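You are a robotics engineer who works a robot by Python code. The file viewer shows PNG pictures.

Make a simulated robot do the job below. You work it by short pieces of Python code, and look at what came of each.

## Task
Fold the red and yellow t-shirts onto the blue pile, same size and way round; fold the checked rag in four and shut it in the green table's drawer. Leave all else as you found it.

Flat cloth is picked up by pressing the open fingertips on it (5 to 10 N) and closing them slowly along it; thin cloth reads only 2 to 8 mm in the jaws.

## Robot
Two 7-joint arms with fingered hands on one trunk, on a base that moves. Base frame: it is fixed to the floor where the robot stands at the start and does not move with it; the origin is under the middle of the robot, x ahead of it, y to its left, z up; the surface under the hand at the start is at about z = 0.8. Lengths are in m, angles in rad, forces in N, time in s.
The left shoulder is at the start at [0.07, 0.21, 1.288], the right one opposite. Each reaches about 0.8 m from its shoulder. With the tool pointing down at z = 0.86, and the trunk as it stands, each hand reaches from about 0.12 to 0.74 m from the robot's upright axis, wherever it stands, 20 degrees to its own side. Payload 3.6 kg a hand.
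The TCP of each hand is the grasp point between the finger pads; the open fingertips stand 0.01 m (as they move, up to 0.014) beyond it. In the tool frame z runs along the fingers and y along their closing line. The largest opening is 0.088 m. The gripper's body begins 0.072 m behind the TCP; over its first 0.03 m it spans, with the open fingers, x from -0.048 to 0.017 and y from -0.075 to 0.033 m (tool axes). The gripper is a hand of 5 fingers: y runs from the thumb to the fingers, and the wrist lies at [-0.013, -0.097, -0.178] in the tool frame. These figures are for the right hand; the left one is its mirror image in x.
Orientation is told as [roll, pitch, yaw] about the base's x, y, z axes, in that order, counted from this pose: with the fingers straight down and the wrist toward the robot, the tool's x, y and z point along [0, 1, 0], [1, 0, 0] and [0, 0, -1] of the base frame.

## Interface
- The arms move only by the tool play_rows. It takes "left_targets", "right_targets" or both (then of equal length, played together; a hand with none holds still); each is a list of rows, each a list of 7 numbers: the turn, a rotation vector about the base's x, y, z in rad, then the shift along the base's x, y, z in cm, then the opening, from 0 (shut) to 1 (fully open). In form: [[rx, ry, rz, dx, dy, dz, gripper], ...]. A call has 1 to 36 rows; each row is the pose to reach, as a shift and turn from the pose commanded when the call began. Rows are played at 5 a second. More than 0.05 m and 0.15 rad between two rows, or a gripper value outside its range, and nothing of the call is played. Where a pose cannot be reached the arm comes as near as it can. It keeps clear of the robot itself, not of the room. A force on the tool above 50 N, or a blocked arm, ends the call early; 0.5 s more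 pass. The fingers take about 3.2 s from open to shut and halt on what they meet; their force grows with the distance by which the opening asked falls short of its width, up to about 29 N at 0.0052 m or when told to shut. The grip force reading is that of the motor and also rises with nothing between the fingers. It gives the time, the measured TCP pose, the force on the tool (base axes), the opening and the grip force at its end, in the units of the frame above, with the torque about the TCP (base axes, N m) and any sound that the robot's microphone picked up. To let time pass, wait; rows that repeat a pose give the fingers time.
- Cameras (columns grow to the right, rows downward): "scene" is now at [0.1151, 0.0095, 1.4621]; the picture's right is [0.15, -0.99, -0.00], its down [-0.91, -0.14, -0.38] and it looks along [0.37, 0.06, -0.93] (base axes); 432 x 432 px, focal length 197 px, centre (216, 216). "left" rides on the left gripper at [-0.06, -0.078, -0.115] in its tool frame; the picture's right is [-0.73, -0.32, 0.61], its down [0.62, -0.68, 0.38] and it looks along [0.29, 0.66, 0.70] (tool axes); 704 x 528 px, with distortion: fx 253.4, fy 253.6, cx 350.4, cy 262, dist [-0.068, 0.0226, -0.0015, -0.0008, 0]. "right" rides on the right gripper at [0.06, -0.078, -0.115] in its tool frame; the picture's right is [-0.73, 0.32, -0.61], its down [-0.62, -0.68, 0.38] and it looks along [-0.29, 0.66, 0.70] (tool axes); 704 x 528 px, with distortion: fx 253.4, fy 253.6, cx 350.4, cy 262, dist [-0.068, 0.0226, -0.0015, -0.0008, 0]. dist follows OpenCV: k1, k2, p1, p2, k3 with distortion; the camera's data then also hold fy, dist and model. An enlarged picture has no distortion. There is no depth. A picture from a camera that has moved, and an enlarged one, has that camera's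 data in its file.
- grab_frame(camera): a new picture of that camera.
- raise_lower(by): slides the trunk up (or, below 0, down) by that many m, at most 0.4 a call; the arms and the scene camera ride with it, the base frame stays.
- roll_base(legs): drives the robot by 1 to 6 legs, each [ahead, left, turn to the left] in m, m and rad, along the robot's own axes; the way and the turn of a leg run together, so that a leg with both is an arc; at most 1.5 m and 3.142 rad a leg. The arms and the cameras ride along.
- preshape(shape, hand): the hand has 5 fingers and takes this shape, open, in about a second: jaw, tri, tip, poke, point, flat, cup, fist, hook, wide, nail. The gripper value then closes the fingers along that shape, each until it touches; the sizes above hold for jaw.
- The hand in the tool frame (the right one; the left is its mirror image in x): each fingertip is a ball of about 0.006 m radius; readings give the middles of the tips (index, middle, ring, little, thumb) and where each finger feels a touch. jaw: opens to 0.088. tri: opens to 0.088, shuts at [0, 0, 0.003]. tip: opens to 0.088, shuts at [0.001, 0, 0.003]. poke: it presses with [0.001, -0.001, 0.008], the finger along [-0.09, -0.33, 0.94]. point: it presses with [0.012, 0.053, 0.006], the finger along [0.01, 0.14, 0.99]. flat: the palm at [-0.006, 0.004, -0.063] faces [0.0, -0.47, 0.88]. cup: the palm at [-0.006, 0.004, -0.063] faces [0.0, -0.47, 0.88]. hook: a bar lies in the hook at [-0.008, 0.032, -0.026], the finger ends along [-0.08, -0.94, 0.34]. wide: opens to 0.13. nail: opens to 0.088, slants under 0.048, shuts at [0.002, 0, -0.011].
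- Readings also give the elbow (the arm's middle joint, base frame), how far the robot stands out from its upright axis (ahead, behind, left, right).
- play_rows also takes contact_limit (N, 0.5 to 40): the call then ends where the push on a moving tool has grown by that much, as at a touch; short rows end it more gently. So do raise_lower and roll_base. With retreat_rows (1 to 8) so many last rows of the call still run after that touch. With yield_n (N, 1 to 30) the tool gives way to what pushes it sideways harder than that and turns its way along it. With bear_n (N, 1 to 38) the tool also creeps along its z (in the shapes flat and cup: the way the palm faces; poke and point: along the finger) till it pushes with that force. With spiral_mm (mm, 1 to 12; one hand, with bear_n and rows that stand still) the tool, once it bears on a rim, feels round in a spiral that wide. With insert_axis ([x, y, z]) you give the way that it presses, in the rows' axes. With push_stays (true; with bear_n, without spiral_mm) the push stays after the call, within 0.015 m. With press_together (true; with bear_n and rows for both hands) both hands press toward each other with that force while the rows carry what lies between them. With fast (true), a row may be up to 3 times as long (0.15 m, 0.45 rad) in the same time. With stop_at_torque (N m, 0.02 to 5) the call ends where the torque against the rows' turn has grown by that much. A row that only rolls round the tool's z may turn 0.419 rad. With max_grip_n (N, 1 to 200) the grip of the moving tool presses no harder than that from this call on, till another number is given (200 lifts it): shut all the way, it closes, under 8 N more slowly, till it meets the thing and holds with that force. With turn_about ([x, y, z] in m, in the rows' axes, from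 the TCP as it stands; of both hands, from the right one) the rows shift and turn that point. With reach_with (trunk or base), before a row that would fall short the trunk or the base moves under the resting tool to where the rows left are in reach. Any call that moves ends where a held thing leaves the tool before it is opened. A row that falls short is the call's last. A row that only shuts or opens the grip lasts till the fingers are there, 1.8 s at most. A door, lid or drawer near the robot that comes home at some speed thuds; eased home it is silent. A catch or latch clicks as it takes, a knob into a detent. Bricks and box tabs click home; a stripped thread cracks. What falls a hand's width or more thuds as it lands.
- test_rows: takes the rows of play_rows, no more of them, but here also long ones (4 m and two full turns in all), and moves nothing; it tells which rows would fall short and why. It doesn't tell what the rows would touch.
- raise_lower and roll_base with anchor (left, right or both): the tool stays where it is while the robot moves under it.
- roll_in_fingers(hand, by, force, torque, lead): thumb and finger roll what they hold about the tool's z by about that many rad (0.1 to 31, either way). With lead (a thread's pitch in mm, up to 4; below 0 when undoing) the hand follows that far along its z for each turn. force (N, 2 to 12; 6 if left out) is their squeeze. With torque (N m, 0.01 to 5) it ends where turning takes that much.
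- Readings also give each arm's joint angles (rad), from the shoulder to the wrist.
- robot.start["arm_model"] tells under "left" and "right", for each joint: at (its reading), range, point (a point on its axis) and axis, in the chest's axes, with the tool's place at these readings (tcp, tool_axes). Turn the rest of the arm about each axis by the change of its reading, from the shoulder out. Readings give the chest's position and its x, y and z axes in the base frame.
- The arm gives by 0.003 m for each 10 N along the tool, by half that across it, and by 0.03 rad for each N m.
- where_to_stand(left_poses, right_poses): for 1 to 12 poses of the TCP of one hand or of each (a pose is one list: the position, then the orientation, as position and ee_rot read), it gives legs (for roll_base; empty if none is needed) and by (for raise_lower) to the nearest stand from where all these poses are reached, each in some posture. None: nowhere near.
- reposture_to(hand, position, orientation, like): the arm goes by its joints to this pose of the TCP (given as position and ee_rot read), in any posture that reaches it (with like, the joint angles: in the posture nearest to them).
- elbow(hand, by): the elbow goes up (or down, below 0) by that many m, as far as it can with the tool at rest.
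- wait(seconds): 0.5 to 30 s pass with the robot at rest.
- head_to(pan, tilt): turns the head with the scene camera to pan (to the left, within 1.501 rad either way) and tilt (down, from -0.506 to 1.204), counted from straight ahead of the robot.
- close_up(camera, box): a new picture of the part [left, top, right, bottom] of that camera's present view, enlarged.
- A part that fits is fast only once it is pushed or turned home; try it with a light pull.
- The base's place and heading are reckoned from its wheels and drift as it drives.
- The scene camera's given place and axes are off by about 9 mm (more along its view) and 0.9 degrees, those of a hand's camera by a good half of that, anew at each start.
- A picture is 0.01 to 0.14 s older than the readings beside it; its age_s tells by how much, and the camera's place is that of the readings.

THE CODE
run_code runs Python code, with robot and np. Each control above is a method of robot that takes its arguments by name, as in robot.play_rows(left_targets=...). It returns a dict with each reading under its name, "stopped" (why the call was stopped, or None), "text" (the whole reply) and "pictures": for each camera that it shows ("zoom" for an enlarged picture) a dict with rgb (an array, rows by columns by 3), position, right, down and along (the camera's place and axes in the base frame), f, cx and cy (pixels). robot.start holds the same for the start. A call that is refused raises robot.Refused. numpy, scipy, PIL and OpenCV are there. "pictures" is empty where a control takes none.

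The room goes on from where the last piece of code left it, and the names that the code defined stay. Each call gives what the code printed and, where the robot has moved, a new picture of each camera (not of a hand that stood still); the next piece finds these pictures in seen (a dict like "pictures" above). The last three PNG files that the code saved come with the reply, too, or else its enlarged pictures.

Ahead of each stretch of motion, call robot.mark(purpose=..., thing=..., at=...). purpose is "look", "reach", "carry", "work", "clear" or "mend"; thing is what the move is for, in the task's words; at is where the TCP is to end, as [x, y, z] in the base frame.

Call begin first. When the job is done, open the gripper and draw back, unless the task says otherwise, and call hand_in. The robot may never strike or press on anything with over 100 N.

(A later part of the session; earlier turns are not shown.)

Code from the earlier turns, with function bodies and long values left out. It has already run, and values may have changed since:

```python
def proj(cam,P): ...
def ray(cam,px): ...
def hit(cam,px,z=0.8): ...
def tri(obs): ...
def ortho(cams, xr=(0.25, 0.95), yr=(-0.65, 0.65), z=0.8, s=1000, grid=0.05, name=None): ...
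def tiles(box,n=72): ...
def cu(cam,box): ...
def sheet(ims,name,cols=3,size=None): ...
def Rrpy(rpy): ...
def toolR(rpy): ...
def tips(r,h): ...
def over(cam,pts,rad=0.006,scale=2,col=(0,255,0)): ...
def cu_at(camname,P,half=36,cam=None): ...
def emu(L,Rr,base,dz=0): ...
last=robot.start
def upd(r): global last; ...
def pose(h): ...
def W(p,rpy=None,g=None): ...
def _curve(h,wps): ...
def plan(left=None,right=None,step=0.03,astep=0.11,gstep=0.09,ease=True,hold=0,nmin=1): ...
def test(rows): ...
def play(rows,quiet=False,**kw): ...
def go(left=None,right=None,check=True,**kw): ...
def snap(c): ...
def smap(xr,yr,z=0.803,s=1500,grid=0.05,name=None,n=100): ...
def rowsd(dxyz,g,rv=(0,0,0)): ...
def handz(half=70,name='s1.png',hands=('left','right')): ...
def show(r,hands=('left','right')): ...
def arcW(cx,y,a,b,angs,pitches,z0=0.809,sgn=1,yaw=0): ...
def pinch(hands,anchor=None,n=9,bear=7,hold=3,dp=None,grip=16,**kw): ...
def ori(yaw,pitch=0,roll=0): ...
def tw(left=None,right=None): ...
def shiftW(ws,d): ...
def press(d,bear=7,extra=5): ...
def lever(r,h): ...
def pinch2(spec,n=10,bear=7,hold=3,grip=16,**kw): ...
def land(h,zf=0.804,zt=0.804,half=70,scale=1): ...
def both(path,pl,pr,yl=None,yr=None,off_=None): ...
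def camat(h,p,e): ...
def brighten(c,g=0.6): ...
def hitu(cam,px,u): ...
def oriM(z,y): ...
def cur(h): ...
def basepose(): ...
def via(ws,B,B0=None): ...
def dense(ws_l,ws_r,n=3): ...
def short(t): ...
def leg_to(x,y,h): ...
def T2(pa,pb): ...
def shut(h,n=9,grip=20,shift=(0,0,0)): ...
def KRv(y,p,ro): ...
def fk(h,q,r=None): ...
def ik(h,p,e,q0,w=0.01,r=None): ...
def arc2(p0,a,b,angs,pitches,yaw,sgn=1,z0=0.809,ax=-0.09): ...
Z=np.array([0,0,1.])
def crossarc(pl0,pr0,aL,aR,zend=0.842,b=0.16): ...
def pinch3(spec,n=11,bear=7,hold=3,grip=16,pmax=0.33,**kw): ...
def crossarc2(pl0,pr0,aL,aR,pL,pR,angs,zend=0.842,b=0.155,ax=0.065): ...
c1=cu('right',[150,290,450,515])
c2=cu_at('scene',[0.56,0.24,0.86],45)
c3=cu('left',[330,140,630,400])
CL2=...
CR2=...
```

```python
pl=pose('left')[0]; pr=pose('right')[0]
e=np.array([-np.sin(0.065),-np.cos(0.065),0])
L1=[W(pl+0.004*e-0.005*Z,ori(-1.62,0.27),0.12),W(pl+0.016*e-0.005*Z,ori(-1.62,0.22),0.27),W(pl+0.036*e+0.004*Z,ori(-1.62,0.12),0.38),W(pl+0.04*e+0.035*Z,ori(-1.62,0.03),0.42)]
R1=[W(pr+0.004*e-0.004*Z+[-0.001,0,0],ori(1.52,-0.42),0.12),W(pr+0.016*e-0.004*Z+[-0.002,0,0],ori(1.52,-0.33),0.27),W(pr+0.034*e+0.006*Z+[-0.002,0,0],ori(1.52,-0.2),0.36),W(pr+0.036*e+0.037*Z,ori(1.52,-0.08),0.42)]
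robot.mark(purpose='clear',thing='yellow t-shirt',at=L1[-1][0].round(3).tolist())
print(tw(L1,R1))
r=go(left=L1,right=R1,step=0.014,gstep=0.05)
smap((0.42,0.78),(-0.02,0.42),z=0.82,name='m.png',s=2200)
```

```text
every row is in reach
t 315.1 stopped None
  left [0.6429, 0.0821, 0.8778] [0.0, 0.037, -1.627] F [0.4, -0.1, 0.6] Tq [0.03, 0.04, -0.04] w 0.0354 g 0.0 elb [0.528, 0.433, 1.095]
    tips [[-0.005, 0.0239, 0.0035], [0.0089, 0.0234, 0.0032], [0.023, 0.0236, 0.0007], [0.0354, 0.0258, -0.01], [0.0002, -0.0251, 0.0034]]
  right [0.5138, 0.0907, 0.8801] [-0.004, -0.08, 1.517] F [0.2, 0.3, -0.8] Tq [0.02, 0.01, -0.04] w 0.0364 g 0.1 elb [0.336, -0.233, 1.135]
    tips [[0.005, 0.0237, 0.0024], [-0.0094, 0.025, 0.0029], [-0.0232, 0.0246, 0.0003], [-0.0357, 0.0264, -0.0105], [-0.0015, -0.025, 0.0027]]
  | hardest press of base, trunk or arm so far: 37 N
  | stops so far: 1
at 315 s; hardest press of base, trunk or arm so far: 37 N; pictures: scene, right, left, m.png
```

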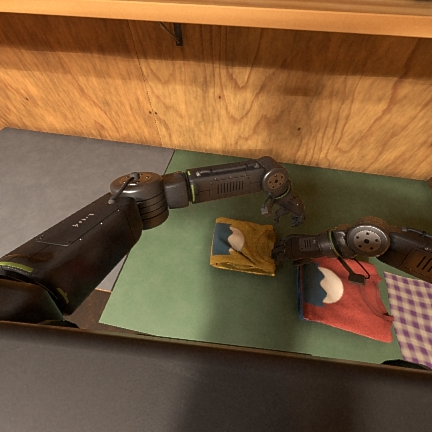

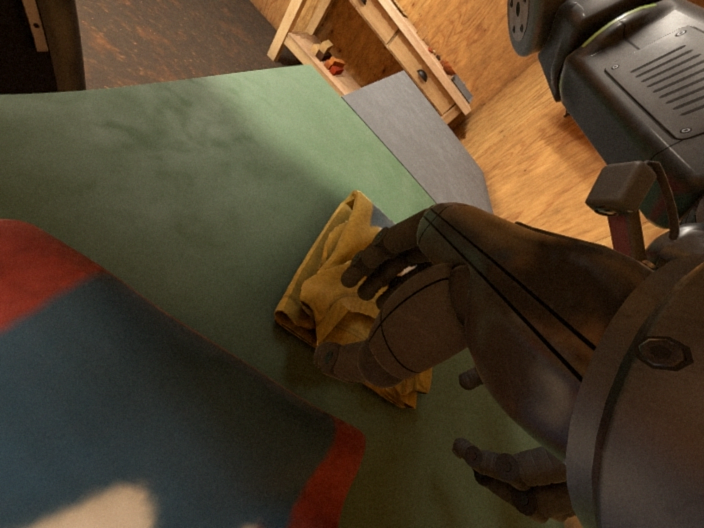

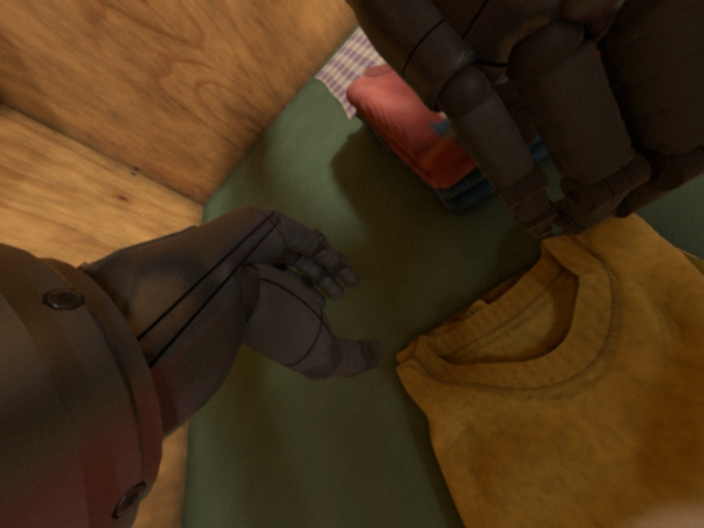

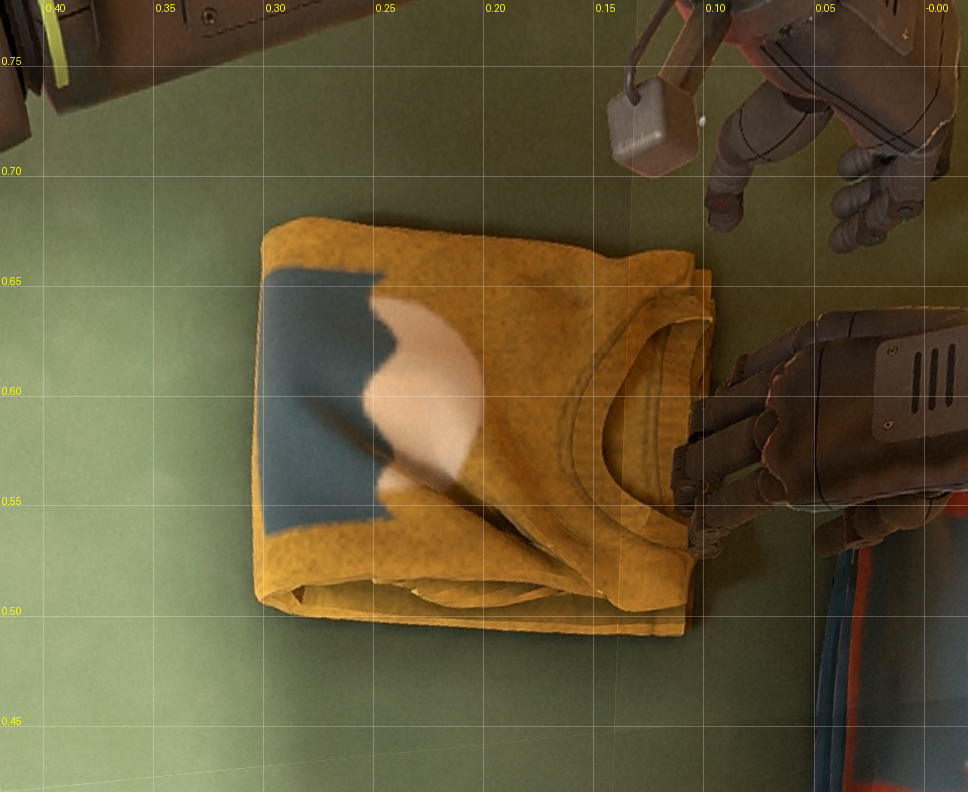

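```python
L2=[W([0.647,0.19,0.888],ori(-1.62,-0.08),0.46),W([0.651,0.275,0.875],ori(-1.62,-0.15),0.48),W([0.651,0.287,0.852],ori(-1.62,-0.155),0.48)]
R2=[W([0.52,0.195,0.89],ori(1.52,0.03),0.46),W([0.524,0.28,0.875],ori(1.52,0.085),0.48),W([0.524,0.291,0.852],ori(1.52,0.09),0.48)]
robot.mark(purpose='reach',thing='yellow t-shirt',at=[0.651,0.275,0.815])
r=go(left=L2,right=R2,step=0.028)
sheet([land('left',0.822,0.801,half=80),land('right',0.801,0.822,half=80)],'s1.png',cols=2)
print(tips(last,'left').round(3),tips(last,'right').round(3))
```

```text
t 318.5 stopped None
  left [0.6505, 0.2866, 0.8519] [0.0, -0.157, -1.616] F [0.2, -0.1, -0.1] Tq [0.0, 0.04, -0.04] w 0.0411 g 0.2 elb [0.4681, 0.619, 1.064]
    tips [[-0.0052, 0.0267, 0.0033], [0.0096, 0.0267, 0.0034], [0.0227, 0.0269, 0.0008], [0.0357, 0.0285, -0.0098], [0.0003, -0.0274, 0.0022]]
  right [0.5238, 0.2914, 0.8521] [-0.002, 0.085, 1.519] F [0.3, 0.7, -0.4] Tq [-0.03, 0.04, 0.03] w 0.0408 g 0.0 elb [0.462, -0.075, 1.037]
    tips [[0.0048, 0.0251, 0.0026], [-0.0088, 0.026, 0.003], [-0.0226, 0.0267, 0.0001], [-0.0366, 0.0294, -0.0101], [0.0003, -0.0273, 0.0024]]
  | hardest press of base, trunk or arm so far: 37 N
  | stops so far: 1
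[[0.644 0.26  0.853]
 [0.659 0.259 0.853]
 [0.672 0.259 0.855]
 [0.685 0.258 0.866]
 [0.652 0.313 0.845]] [[0.52  0.316 0.847]
 [0.534 0.317 0.847]
 [0.548 0.317 0.85 ]
 [0.562 0.32  0.86 ]
 [0.522 0.264 0.852]]
at 319 s; hardest press of base, trunk or arm so far: 37 N; pictures: scene, right, left, s1.png
```

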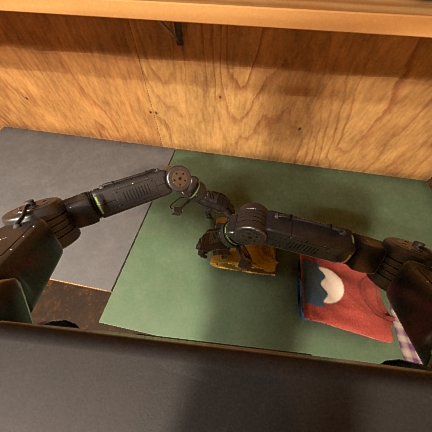

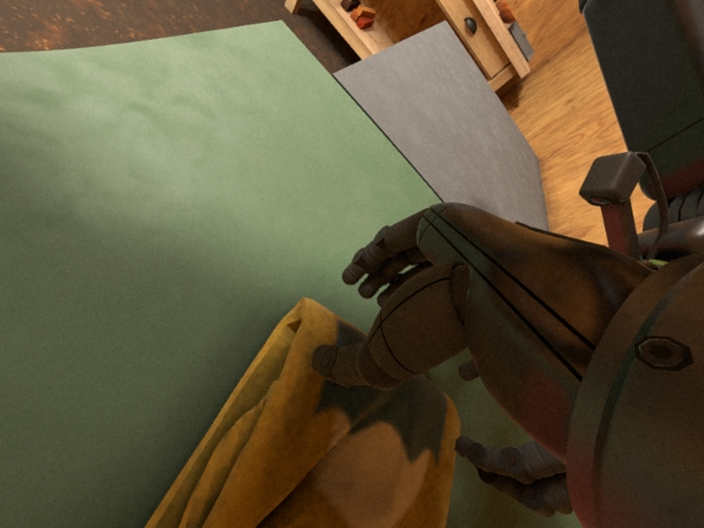

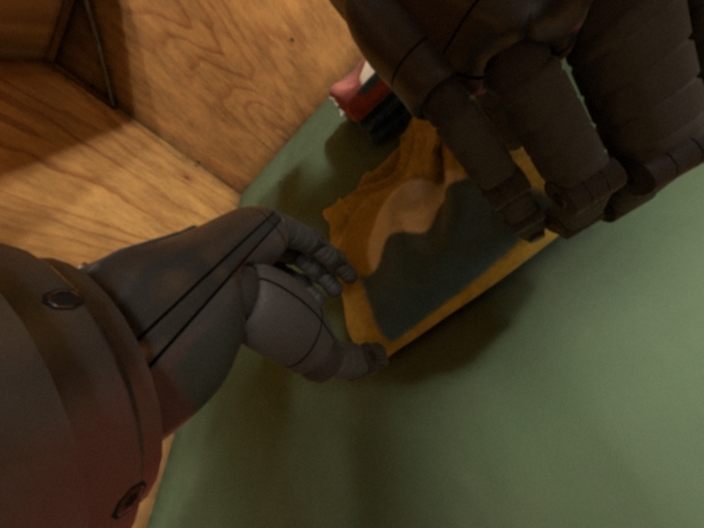

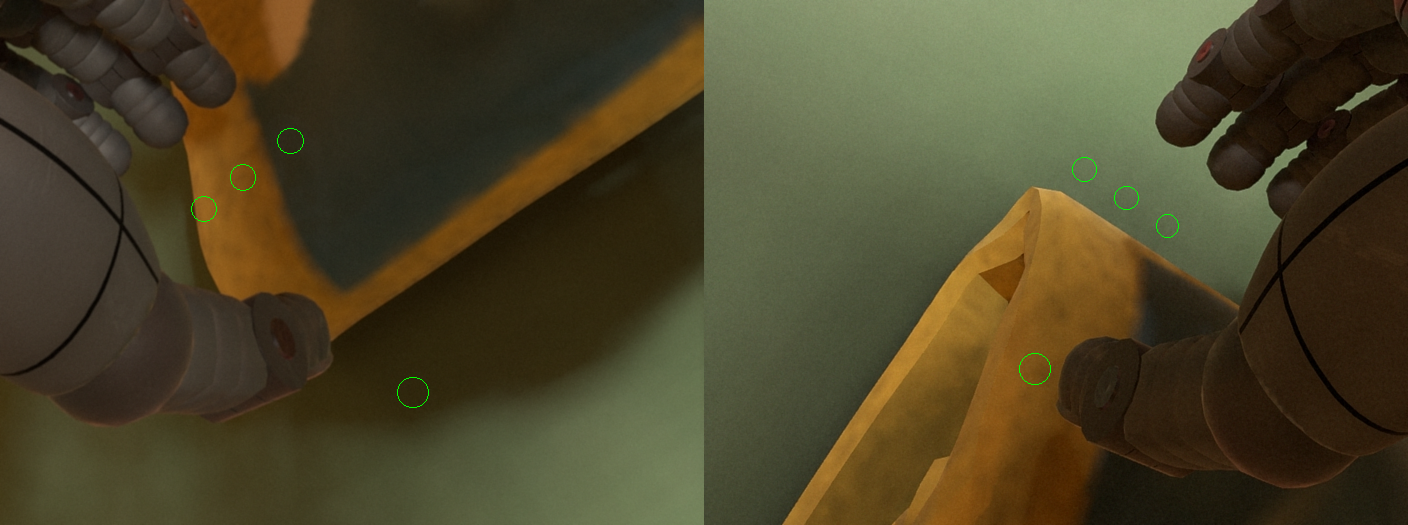

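```python
r=press({'left':[-0.001,-0.005,-0.033],'right':[0.003,0.0,-0.034]},extra=4)
print(lever(r,'left'),lever(r,'right'))
print(tips(last,'left').round(4),tips(last,'right').round(4))
handz(80)
```

```text
t 320.7 stopped None
  left [0.6496, 0.2807, 0.8147] [0.0, -0.159, -1.618] F [1.21, 1.84, 8.93] Tq [-0.08, 0.15, -0.09] w 0.0422 g 0.0 elb [0.464, 0.603, 1.046]
    tips [[-0.0052, 0.0267, 0.0033], [0.0096, 0.0267, 0.0034], [0.0227, 0.0269, 0.0008], [0.0357, 0.0285, -0.0098], [0.0004, -0.0282, 0.0019]]
  right [0.5262, 0.2913, 0.8138] [-0.003, 0.093, 1.518] F [0.28, 1.58, 9.62] Tq [-0.31, 0.08, 0.0] w 0.0415 g 0.1 elb [0.453, -0.07, 1.024]
    tips [[0.0048, 0.0251, 0.0026], [-0.0088, 0.026, 0.003], [-0.0226, 0.0267, 0.0001], [-0.0366, 0.0294, -0.0101], [-0.0001, -0.0281, 0.0023]]
  | left_touch: [-, -, -, -, [-0.0035, -0.0306, 0.0106]]
  | hardest press of base, trunk or arm so far: 37 N
  | stops so far: 1
(-0.08698881088629692, -0.009741188229148592) (0.3137706783064936, 0.032616494626454634)
[[0.6431 0.2541 0.8157]
 [0.6579 0.2534 0.8156]
 [0.671  0.253  0.8182]
 [0.684  0.2525 0.8289]
 [0.6513 0.3082 0.8084]] [[0.5227 0.3163 0.8089]
 [0.5363 0.3164 0.8084]
 [0.5502 0.3167 0.8113]
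 [0.5643 0.3195 0.8212]
 [0.5248 0.2631 0.8141]]
at 321 s; hardest press of base, trunk or arm so far: 37 N; pictures: scene, right, left, s1.png
```

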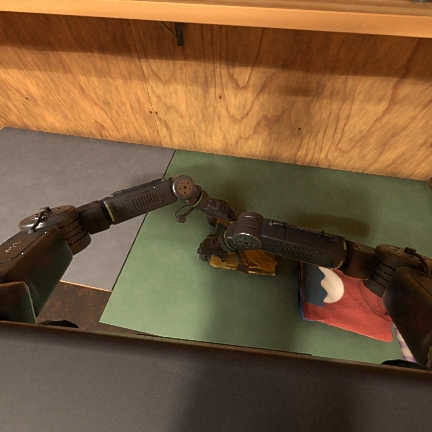

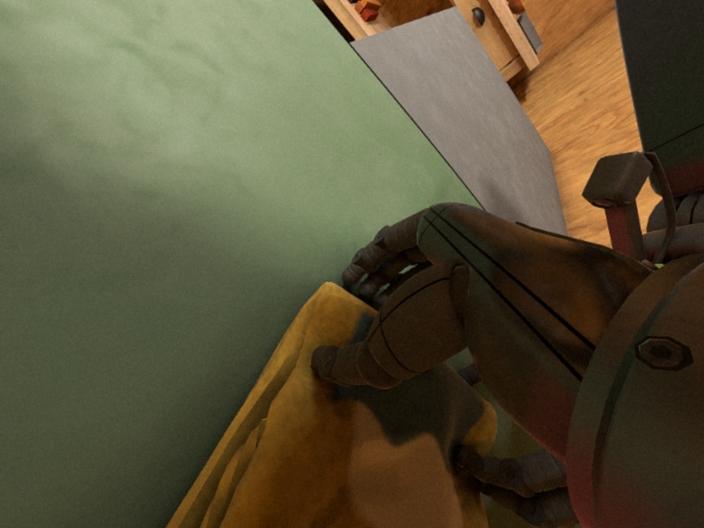

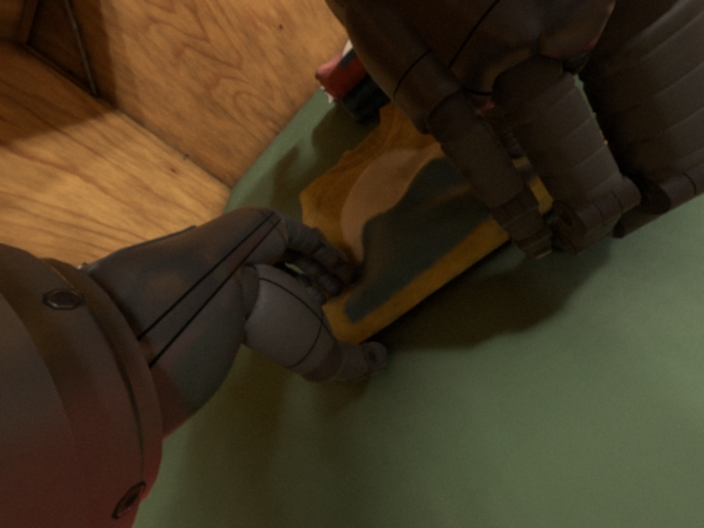

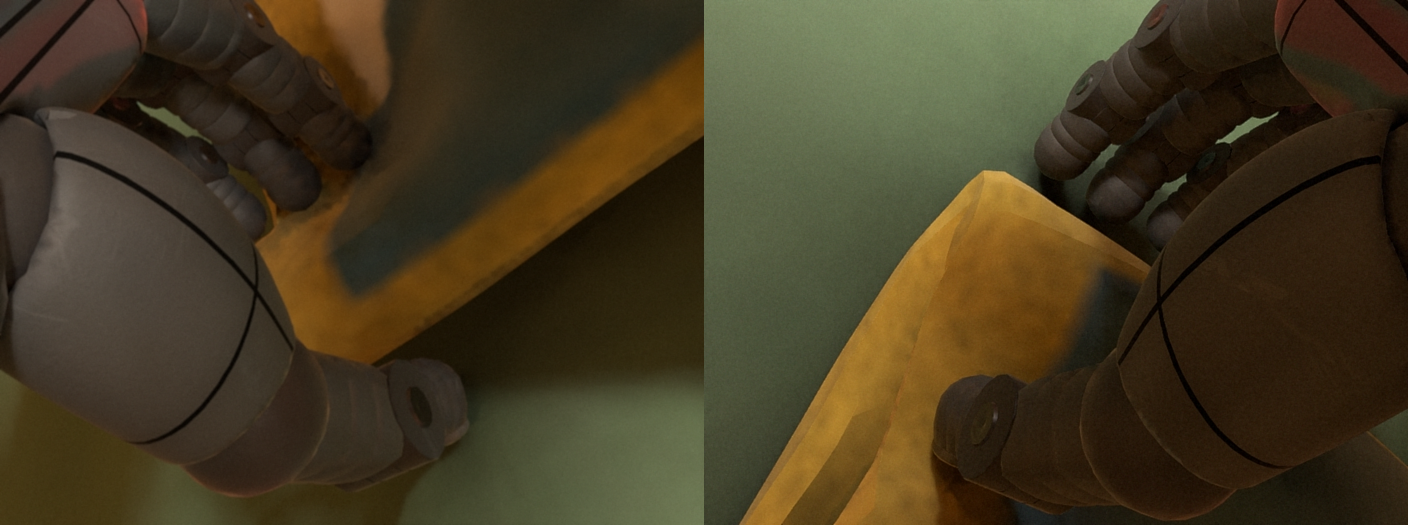

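```python
rowsL,kw=pinch3({'left':(0.9,0.0082)},n=12,pmax=0.27)
rowsR,kw=pinch3({'right':(-0.7,-0.0070)},n=12,pmax=0.20)
rows={**rowsL,**rowsR}
print(short(test(rows)))
r=play(rows,**kw)
handz(80)
```

```text
every row is in reach
t 324.3 stopped None
  left [0.6486, 0.2648, 0.8142] [-0.005, -0.276, -1.618] F [0.05, 2.04, 6.38] Tq [-0.08, 0.08, -0.08] w 0.0095 g 15.5 elb [0.457, 0.595, 1.032]
    tips [[-0.0032, 0.0109, 0.0023], [0.0087, 0.01, 0.0038], [0.0233, 0.0063, 0.0012], [0.0363, 0.0069, -0.0096], [0.0002, -0.0081, 0.0009]]
  right [0.5261, 0.2791, 0.8132] [-0.004, 0.192, 1.518] F [1.72, 3.26, 6.68] Tq [-0.16, 0.05, -0.01] w 0.0105 g 16.1 elb [0.46, -0.066, 1.029]
    tips [[0.0037, 0.0125, 0.0026], [-0.0098, 0.0107, 0.0035], [-0.0239, 0.0084, 0.0017], [-0.0358, 0.0089, -0.0102], [0.0008, -0.005, -0.0008]]
  | hardest press of base, trunk or arm so far: 37 N
  | stops so far: 1
at 325 s; hardest press of base, trunk or arm so far: 37 N; pictures: scene, right, left, s1.png
```

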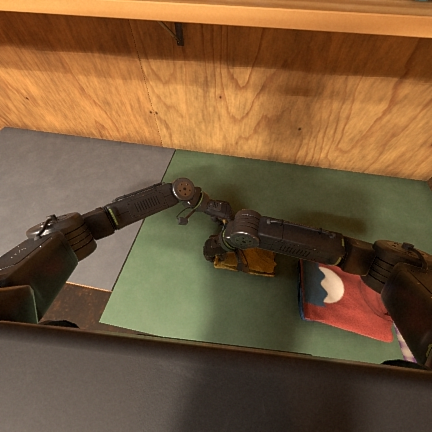

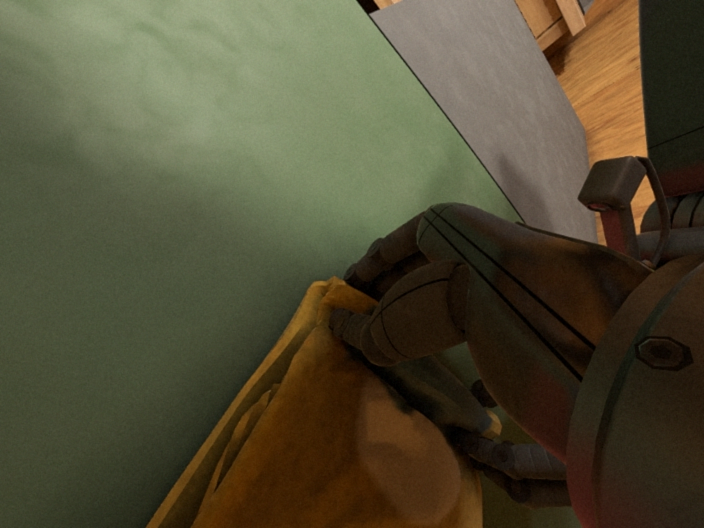

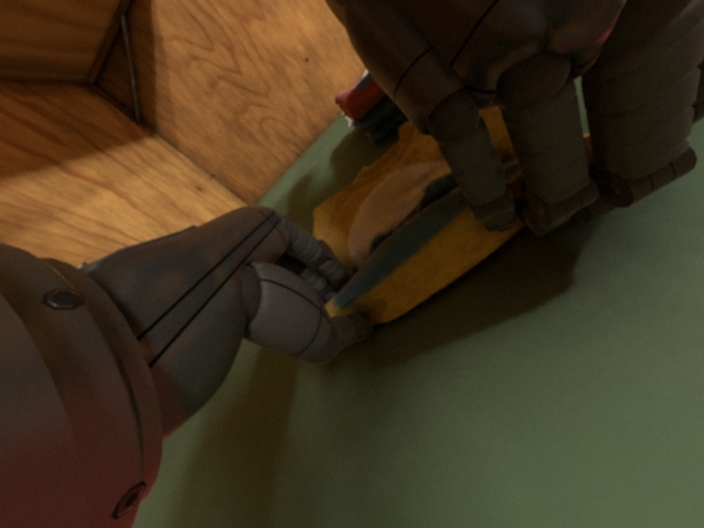

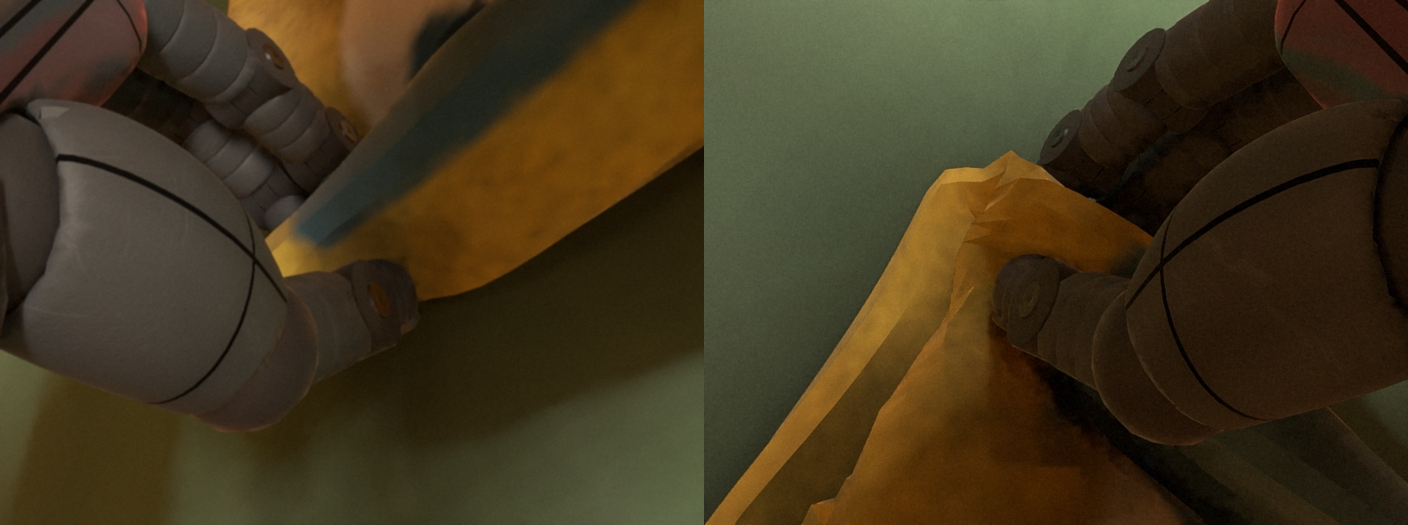

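```python
off=pose('left')[0]-pose('right')[0]; off[2]=0; print(off)
mid=(pose('left')[0]+pose('right')[0])/2
YL,YR=-1.62,1.52
path=[mid+[-0.002,-0.008,0.045],[0.575,0.222,0.925],[0.555,0.165,0.975]]
TL,TR=both(path,[-0.28,-0.25,-0.2],[0.2,0.2,0.2])
print(tw(TL,TR))
robot.mark(purpose='carry',thing='yellow t-shirt',at=[0.525,0.012,0.89])
r=go(left=TL,right=TR,step=0.022)
smap((0.3,0.7),(-0.25,0.15),z=0.86,name='m.png',s=2200)
handz(130)
```

```text
[ 0.1225 -0.0143  0.    ]
every row is in reach
t 328.3 stopped None
  left [0.6163, 0.1566, 0.9724] [0.0, -0.199, -1.618] F [-0.2, -0.5, -0.1] Tq [0.04, 0.03, -0.01] w 0.0095 g 16.2 elb [0.519, 0.555, 1.1]
    tips [[-0.0032, 0.0109, 0.0023], [0.0087, 0.01, 0.0038], [0.0234, 0.0062, 0.0017], [0.0363, 0.0069, -0.0096], [0.0002, -0.0081, 0.0009]]
  right [0.4938, 0.1696, 0.9721] [0.007, 0.203, 1.52] F [0.7, 0.9, -0.5] Tq [-0.07, 0.06, -0.02] w 0.0068 g 16.3 elb [0.448, -0.177, 1.153]
    tips [[0.0043, 0.0108, 0.0037], [-0.0099, 0.0093, 0.0036], [-0.0247, 0.0069, 0.0007], [-0.0363, 0.0058, -0.0102], [0.0014, -0.0058, 0.0002]]
  | hardest press of base, trunk or arm so far: 37 N
  | stops so far: 1
at 328 s; hardest press of base, trunk or arm so far: 37 N; pictures: scene, right, left, m.png, s1.png
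```

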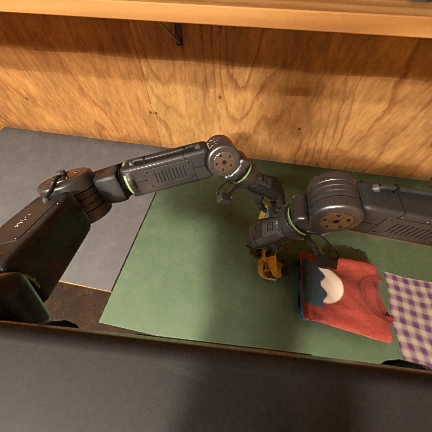

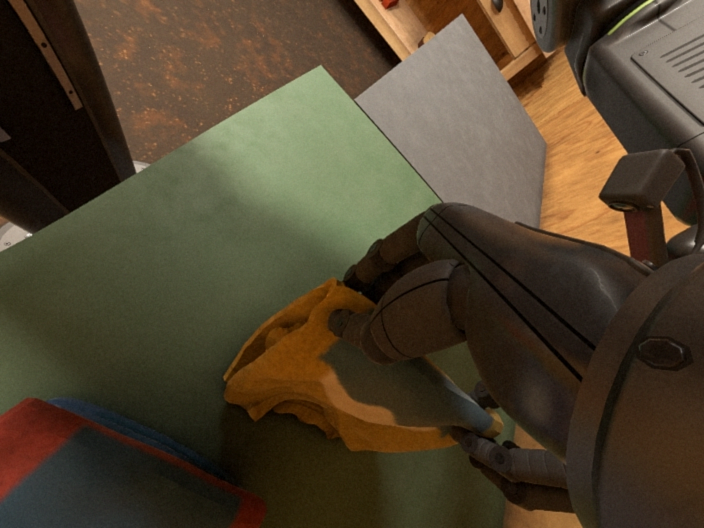

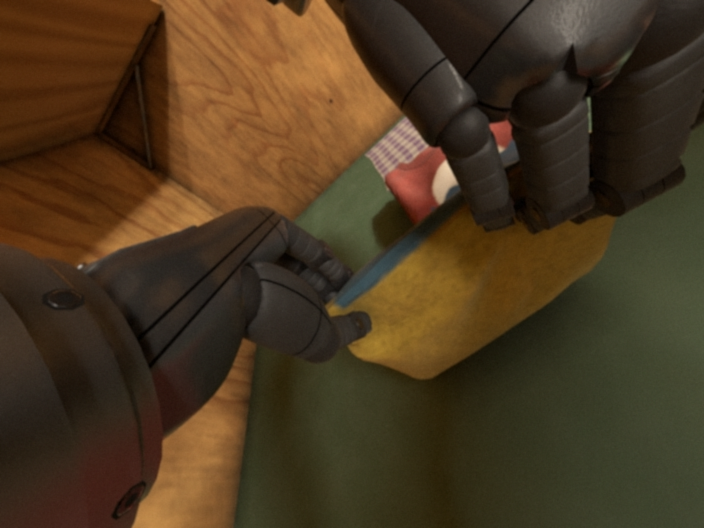

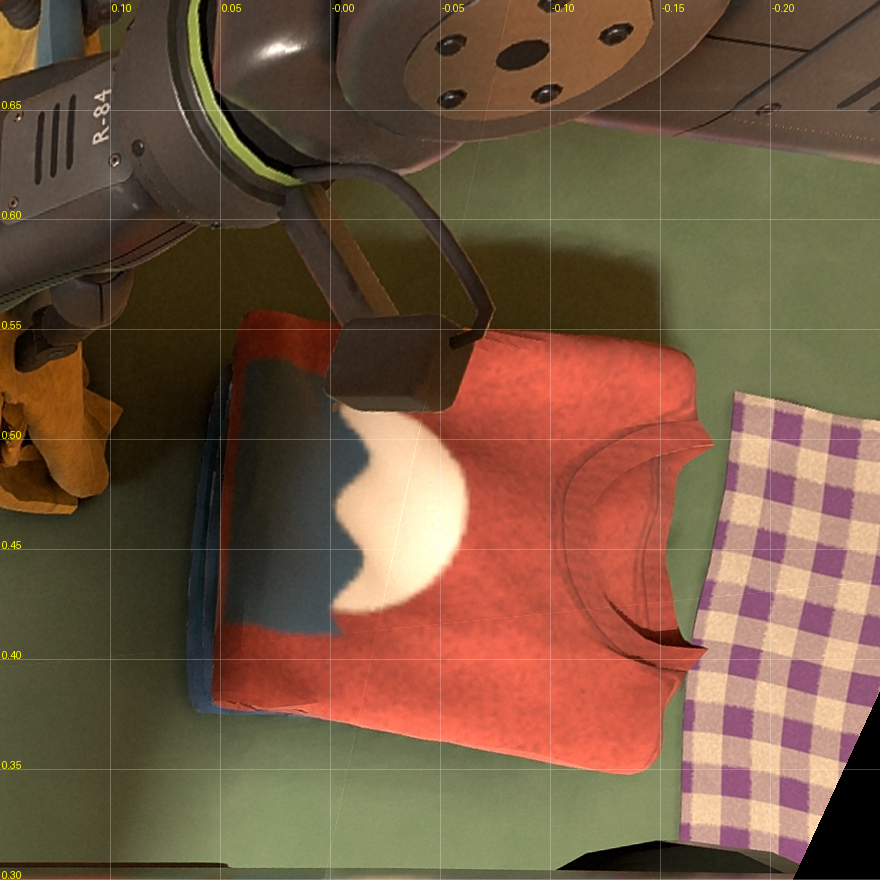

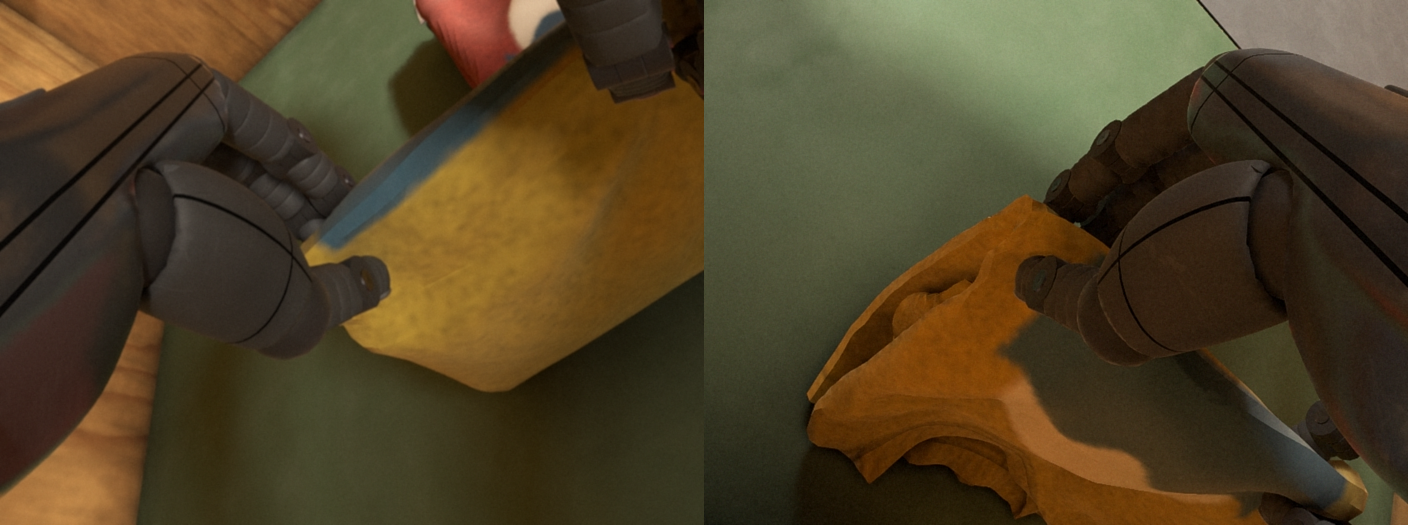

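```python
r=robot.raise_lower(by=0.10); upd(r); print(r['stopped'],pose('left'),pose('right'),r['stands out'])
leg=leg_to(0.087,0.16,0.0); print(leg)
r=robot.roll_base(legs=[leg]); upd(r); show(r,('left','right')); print(basepose(),r['stands out'])
handz(150)
```

```text
None (array([0.6169, 0.1568, 1.072 ]), array([ 0.   , -0.199, -1.618])) (array([0.4941, 0.1704, 1.071 ]), array([0.007, 0.203, 1.52 ])) [0.5, 0.27, 0.36, 0.5]
[-0.0916, -0.0955, -0.005]
t 332.7 stopped None
  left [0.5244, 0.0607, 1.0728] [0.002, -0.195, -1.621] F [-0.7, -0.2, -1.1] Tq [-0.04, -0.01, 0.01] w 0.0095 g 15.7 elb [0.43, 0.46, 1.201]
    tips [[-0.0032, 0.0109, 0.0023], [0.0087, 0.01, 0.0038], [0.0234, 0.0062, 0.0017], [0.0363, 0.0069, -0.0096], [0.0, -0.0078, 0.0001]]
  right [0.4018, 0.0745, 1.0718] [0.007, 0.202, 1.515] F [1.4, 1.2, -0.6] Tq [-0.15, 0.11, 0.02] w 0.0068 g 16.0 elb [0.355, -0.272, 1.253]
    tips [[0.0043, 0.0108, 0.0037], [-0.0099, 0.0093, 0.0036], [-0.0247, 0.0069, 0.0007], [-0.0363, 0.0058, -0.0102], [0.0014, -0.0058, 0.0002]]
  | hardest press of base, trunk or arm so far: 37 N
  | stops so far: 1
[ 0.0908  0.164  -0.006   1.3232] [0.5, 0.27, 0.36, 0.5]
at 334 s; hardest press of base, trunk or arm so far: 37 N; pictures: scene, right, left, s1.png
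```

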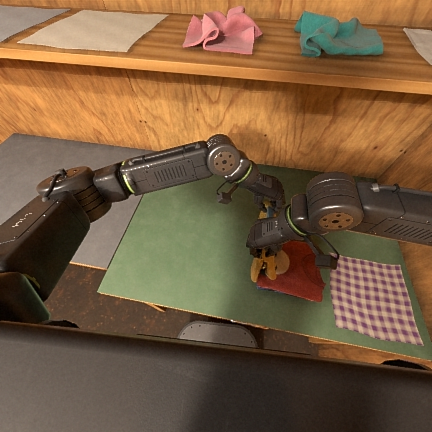

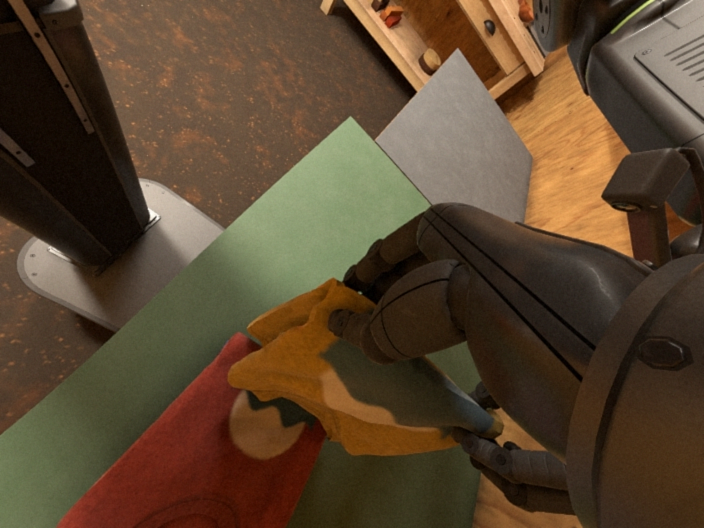

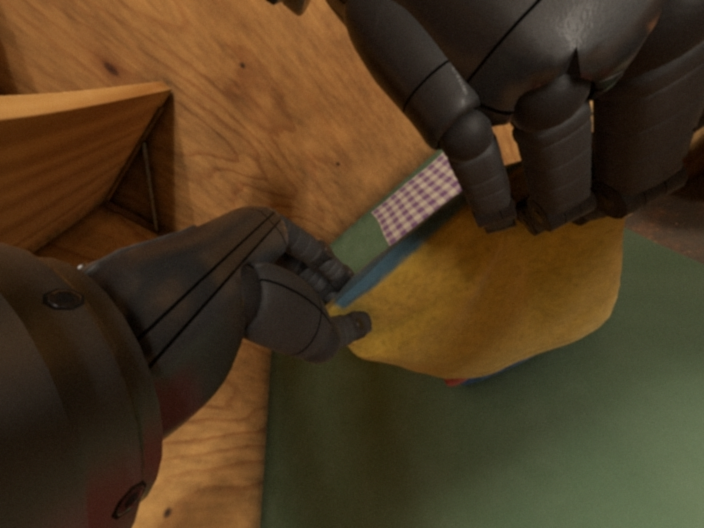

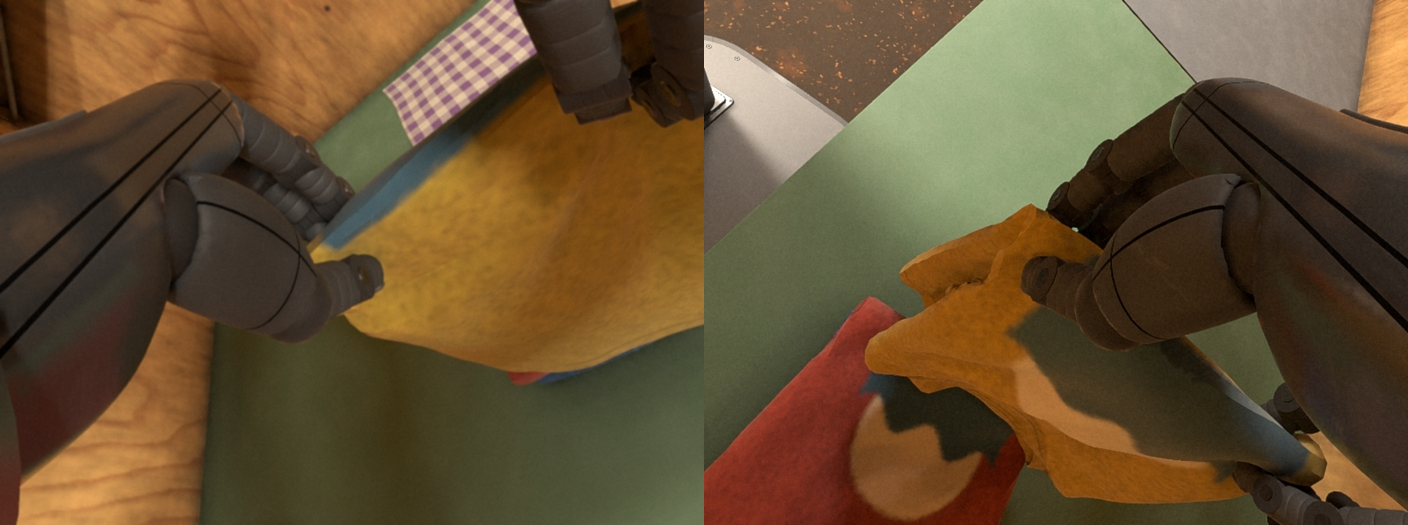

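```python
c1=cu('right',[200,260,400,470]); c2=cu_at('scene',[0.42,0.05,0.93],32)
sheet([c1,c2],'s1.png',cols=2); print(c1['rgb'].shape,c2['rgb'].shape)
smap((0.3,0.7),(-0.25,0.15),z=0.86,name='m.png',s=2200)
```

```text
(525, 704, 3) (432, 432, 3)
at 335 s; hardest press of base, trunk or arm so far: 37 N; pictures: s1.png, m.png
```

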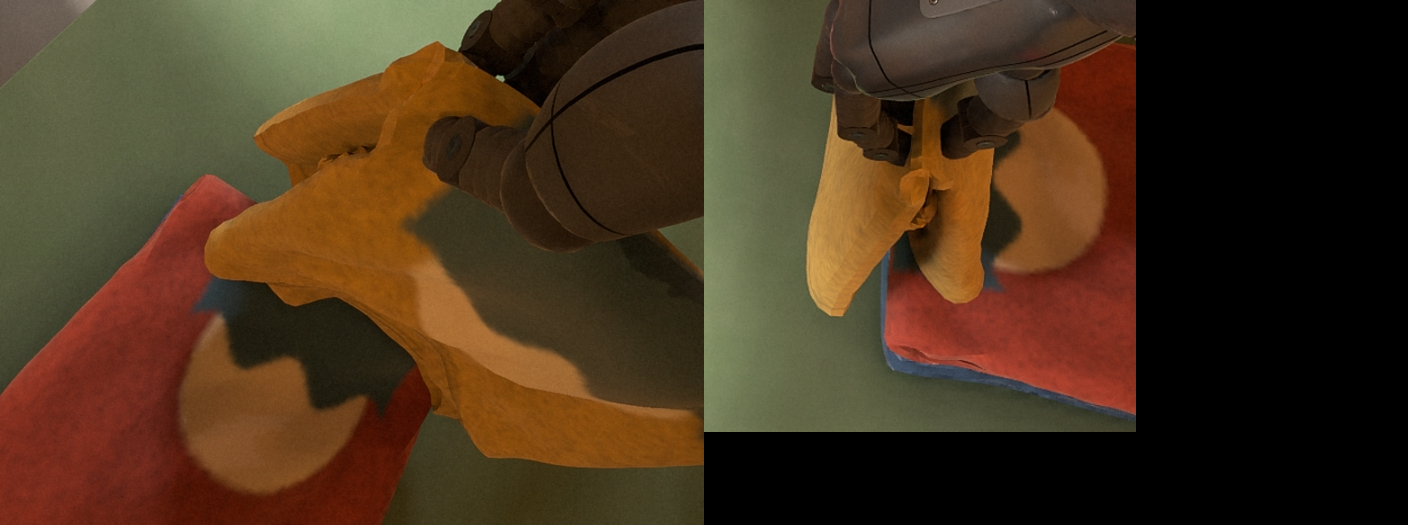

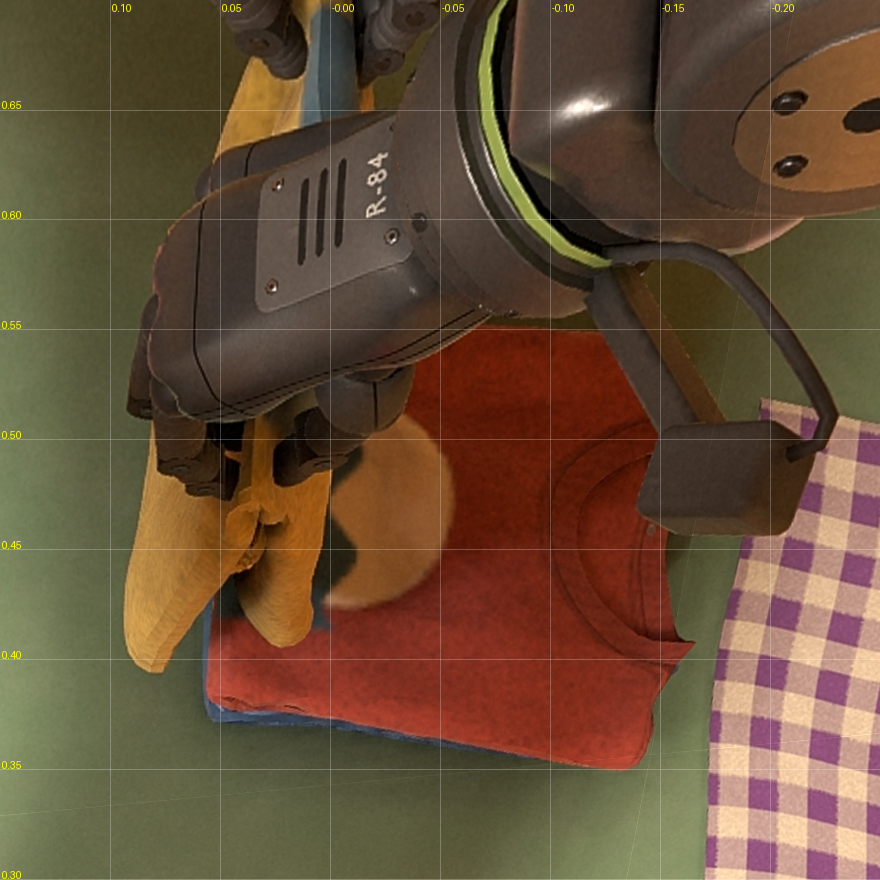

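```python
print('hem near',tri([(c1,(254,138)),(c2,(836-704,315))]))
print('shoulder near',tri([(c1,(208,255)),(c2,(962-704,301))]))
print('pile corner',tri([(c1,(207,176)),(c2,(890-704,345))]))
print(pose('left'),pose('right'))
```

```text
hem near (array([0.39332243, 0.07834755, 0.85866218]), [0.001990983652381912, 0.0019909836523820425])
shoulder near (array([0.40341194, 0.02030915, 0.86823088]), [0.0014434779224893938, 0.0014434779224893207])
pile corner (array([0.38422641, 0.05162629, 0.85128276]), [0.0013797162637170582, 0.0013797162637169498])
(array([0.5244, 0.0607, 1.0728]), array([ 0.002, -0.195, -1.621])) (array([0.4018, 0.0745, 1.0718]), array([0.007, 0.202, 1.515]))
at 335 s; hardest press of base, trunk or arm so far: 37 N; pictures: none, as the robot has not moved
```

```python
off=np.array([0.1222,-0.0178,0]); YL,YR=-1.65,1.485
path=[[0.461,0.045,1.096],[0.453,-0.05,1.102],[0.446,-0.135,1.097],[0.445,-0.152,1.085]]
TL,TR=both(path,[-0.2,-0.2,-0.2,-0.2],[0.2,0.2,0.2,0.2])
path2=[[0.447,-0.138,1.056],[0.450,-0.108,1.024],[0.454,-0.07,0.983],[0.459,-0.022,0.94],[0.462,0.006,0.906],[0.464,0.017,0.89]]
TL2,TR2=both(path2,[-0.24,-0.28,-0.3,-0.3,-0.28,-0.25],[0.24,0.28,0.3,0.28,0.22,0.16])
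print(tw(TL+TL2,TR+TR2))
r=go(left=TL,right=TR,step=0.02,hold=2)
print(r['stands out'])
c1=cu('right',[170,260,400,480]); c2=cu_at('scene',[0.42,-0.15,0.92],34)
sheet([c1,c2],'s1.png',cols=2)
```

```text
every row is in reach
t 338.1 stopped None
  left [0.5061, -0.161, 1.0847] [0.0, -0.202, -1.648] F [0.75, 0.09, -0.45] Tq [-0.05, 0.13, -0.07] w 0.0095 g 16.1 elb [0.431, 0.248, 1.252]
    tips [[-0.0032, 0.0109, 0.0023], [0.0087, 0.01, 0.0038], [0.0234, 0.0062, 0.0017], [0.0363, 0.0069, -0.0096], [0.0, -0.0078, 0.0001]]
  right [0.3842, -0.1433, 1.0848] [-0.002, 0.199, 1.49] F [0.91, 1.14, -0.7] Tq [-0.18, 0.07, 0.03] w 0.0068 g 15.7 elb [0.145, -0.353, 1.334]
    tips [[0.0043, 0.0108, 0.0037], [-0.0099, 0.0093, 0.0036], [-0.0247, 0.0069, 0.0007], [-0.0363, 0.0058, -0.0102], [0.0014, -0.0058, 0.0002]]
  | hardest press of base, trunk or arm so far: 37 N
  | stops so far: 1
[0.49, 0.27, 0.28, 0.59]
at 339 s; hardest press of base, trunk or arm so far: 37 N; pictures: scene, right, left, s1.png
```

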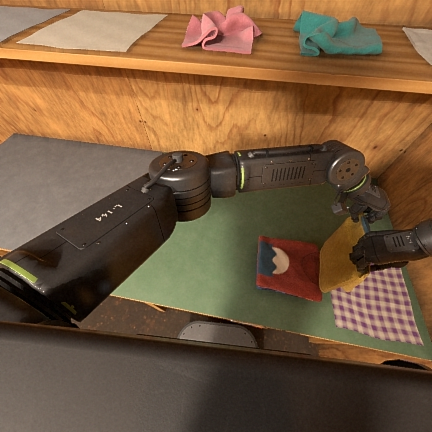

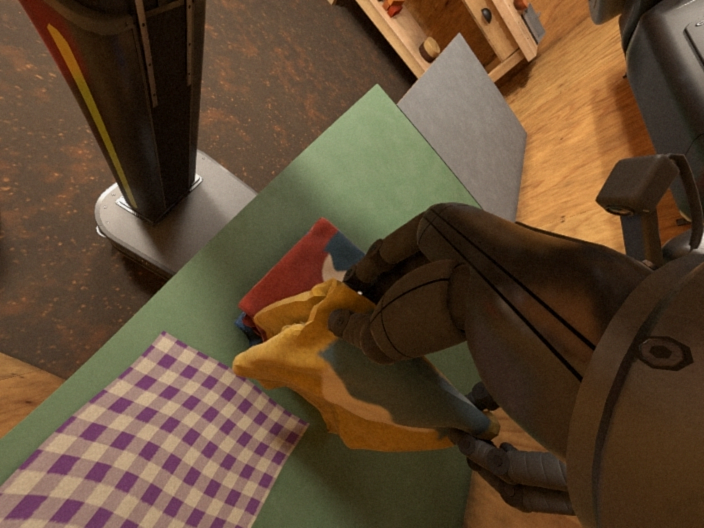

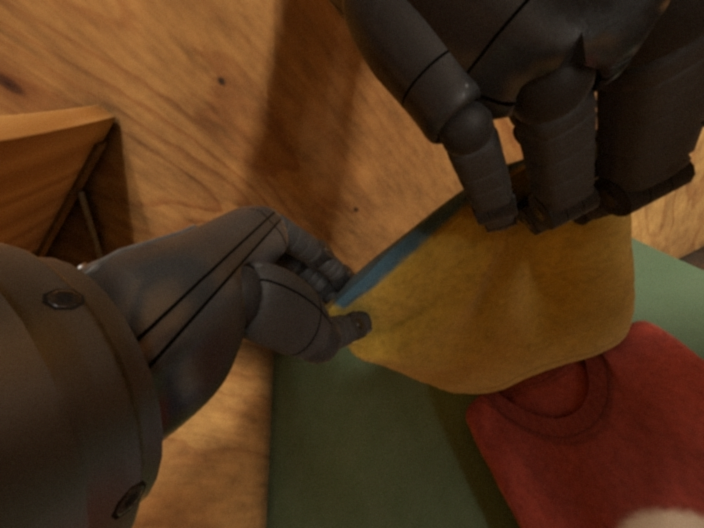

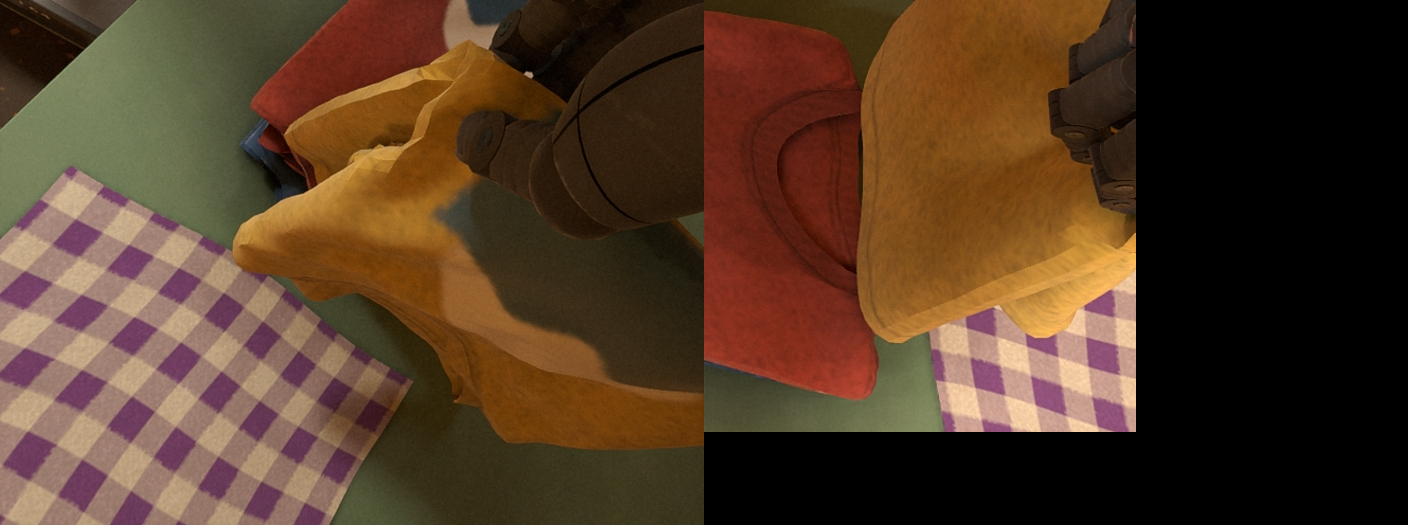

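```python
print('hem near',tri([(c1,(287,135)),(c2,(895-704,342))]))
print('shoulder near',tri([(c1,(235,248)),(c2,(1040-704,336))]))
print('pile corner',tri([(c1,(252,103)),(c2,(868-704,397))]))
print('rag corner',tri([(c1,(70,168)),(c2,(940-704,470))]))
c3=cu('left',[400,280,680,490]); 
sheet([c3],'s1.png',cols=1)
```

```text
hem near (array([ 0.37179524, -0.1447352 ,  0.88391153]), [0.0009360566202911757, 0.000936056620291184])
shoulder near (array([ 0.37597109, -0.20178606,  0.90323825]), [0.0008416643871946332, 0.0008416643871945019])
pile corner (array([ 0.34926756, -0.13614128,  0.86577453]), [0.0013187655045563162, 0.0013187655045562188])
rag corner (array([ 0.31091442, -0.19431366,  0.82283034]), [0.019744407549891683, 0.01974440754989168])
at 339 s; hardest press of base, trunk or arm so far: 37 N; pictures: s1.png
```

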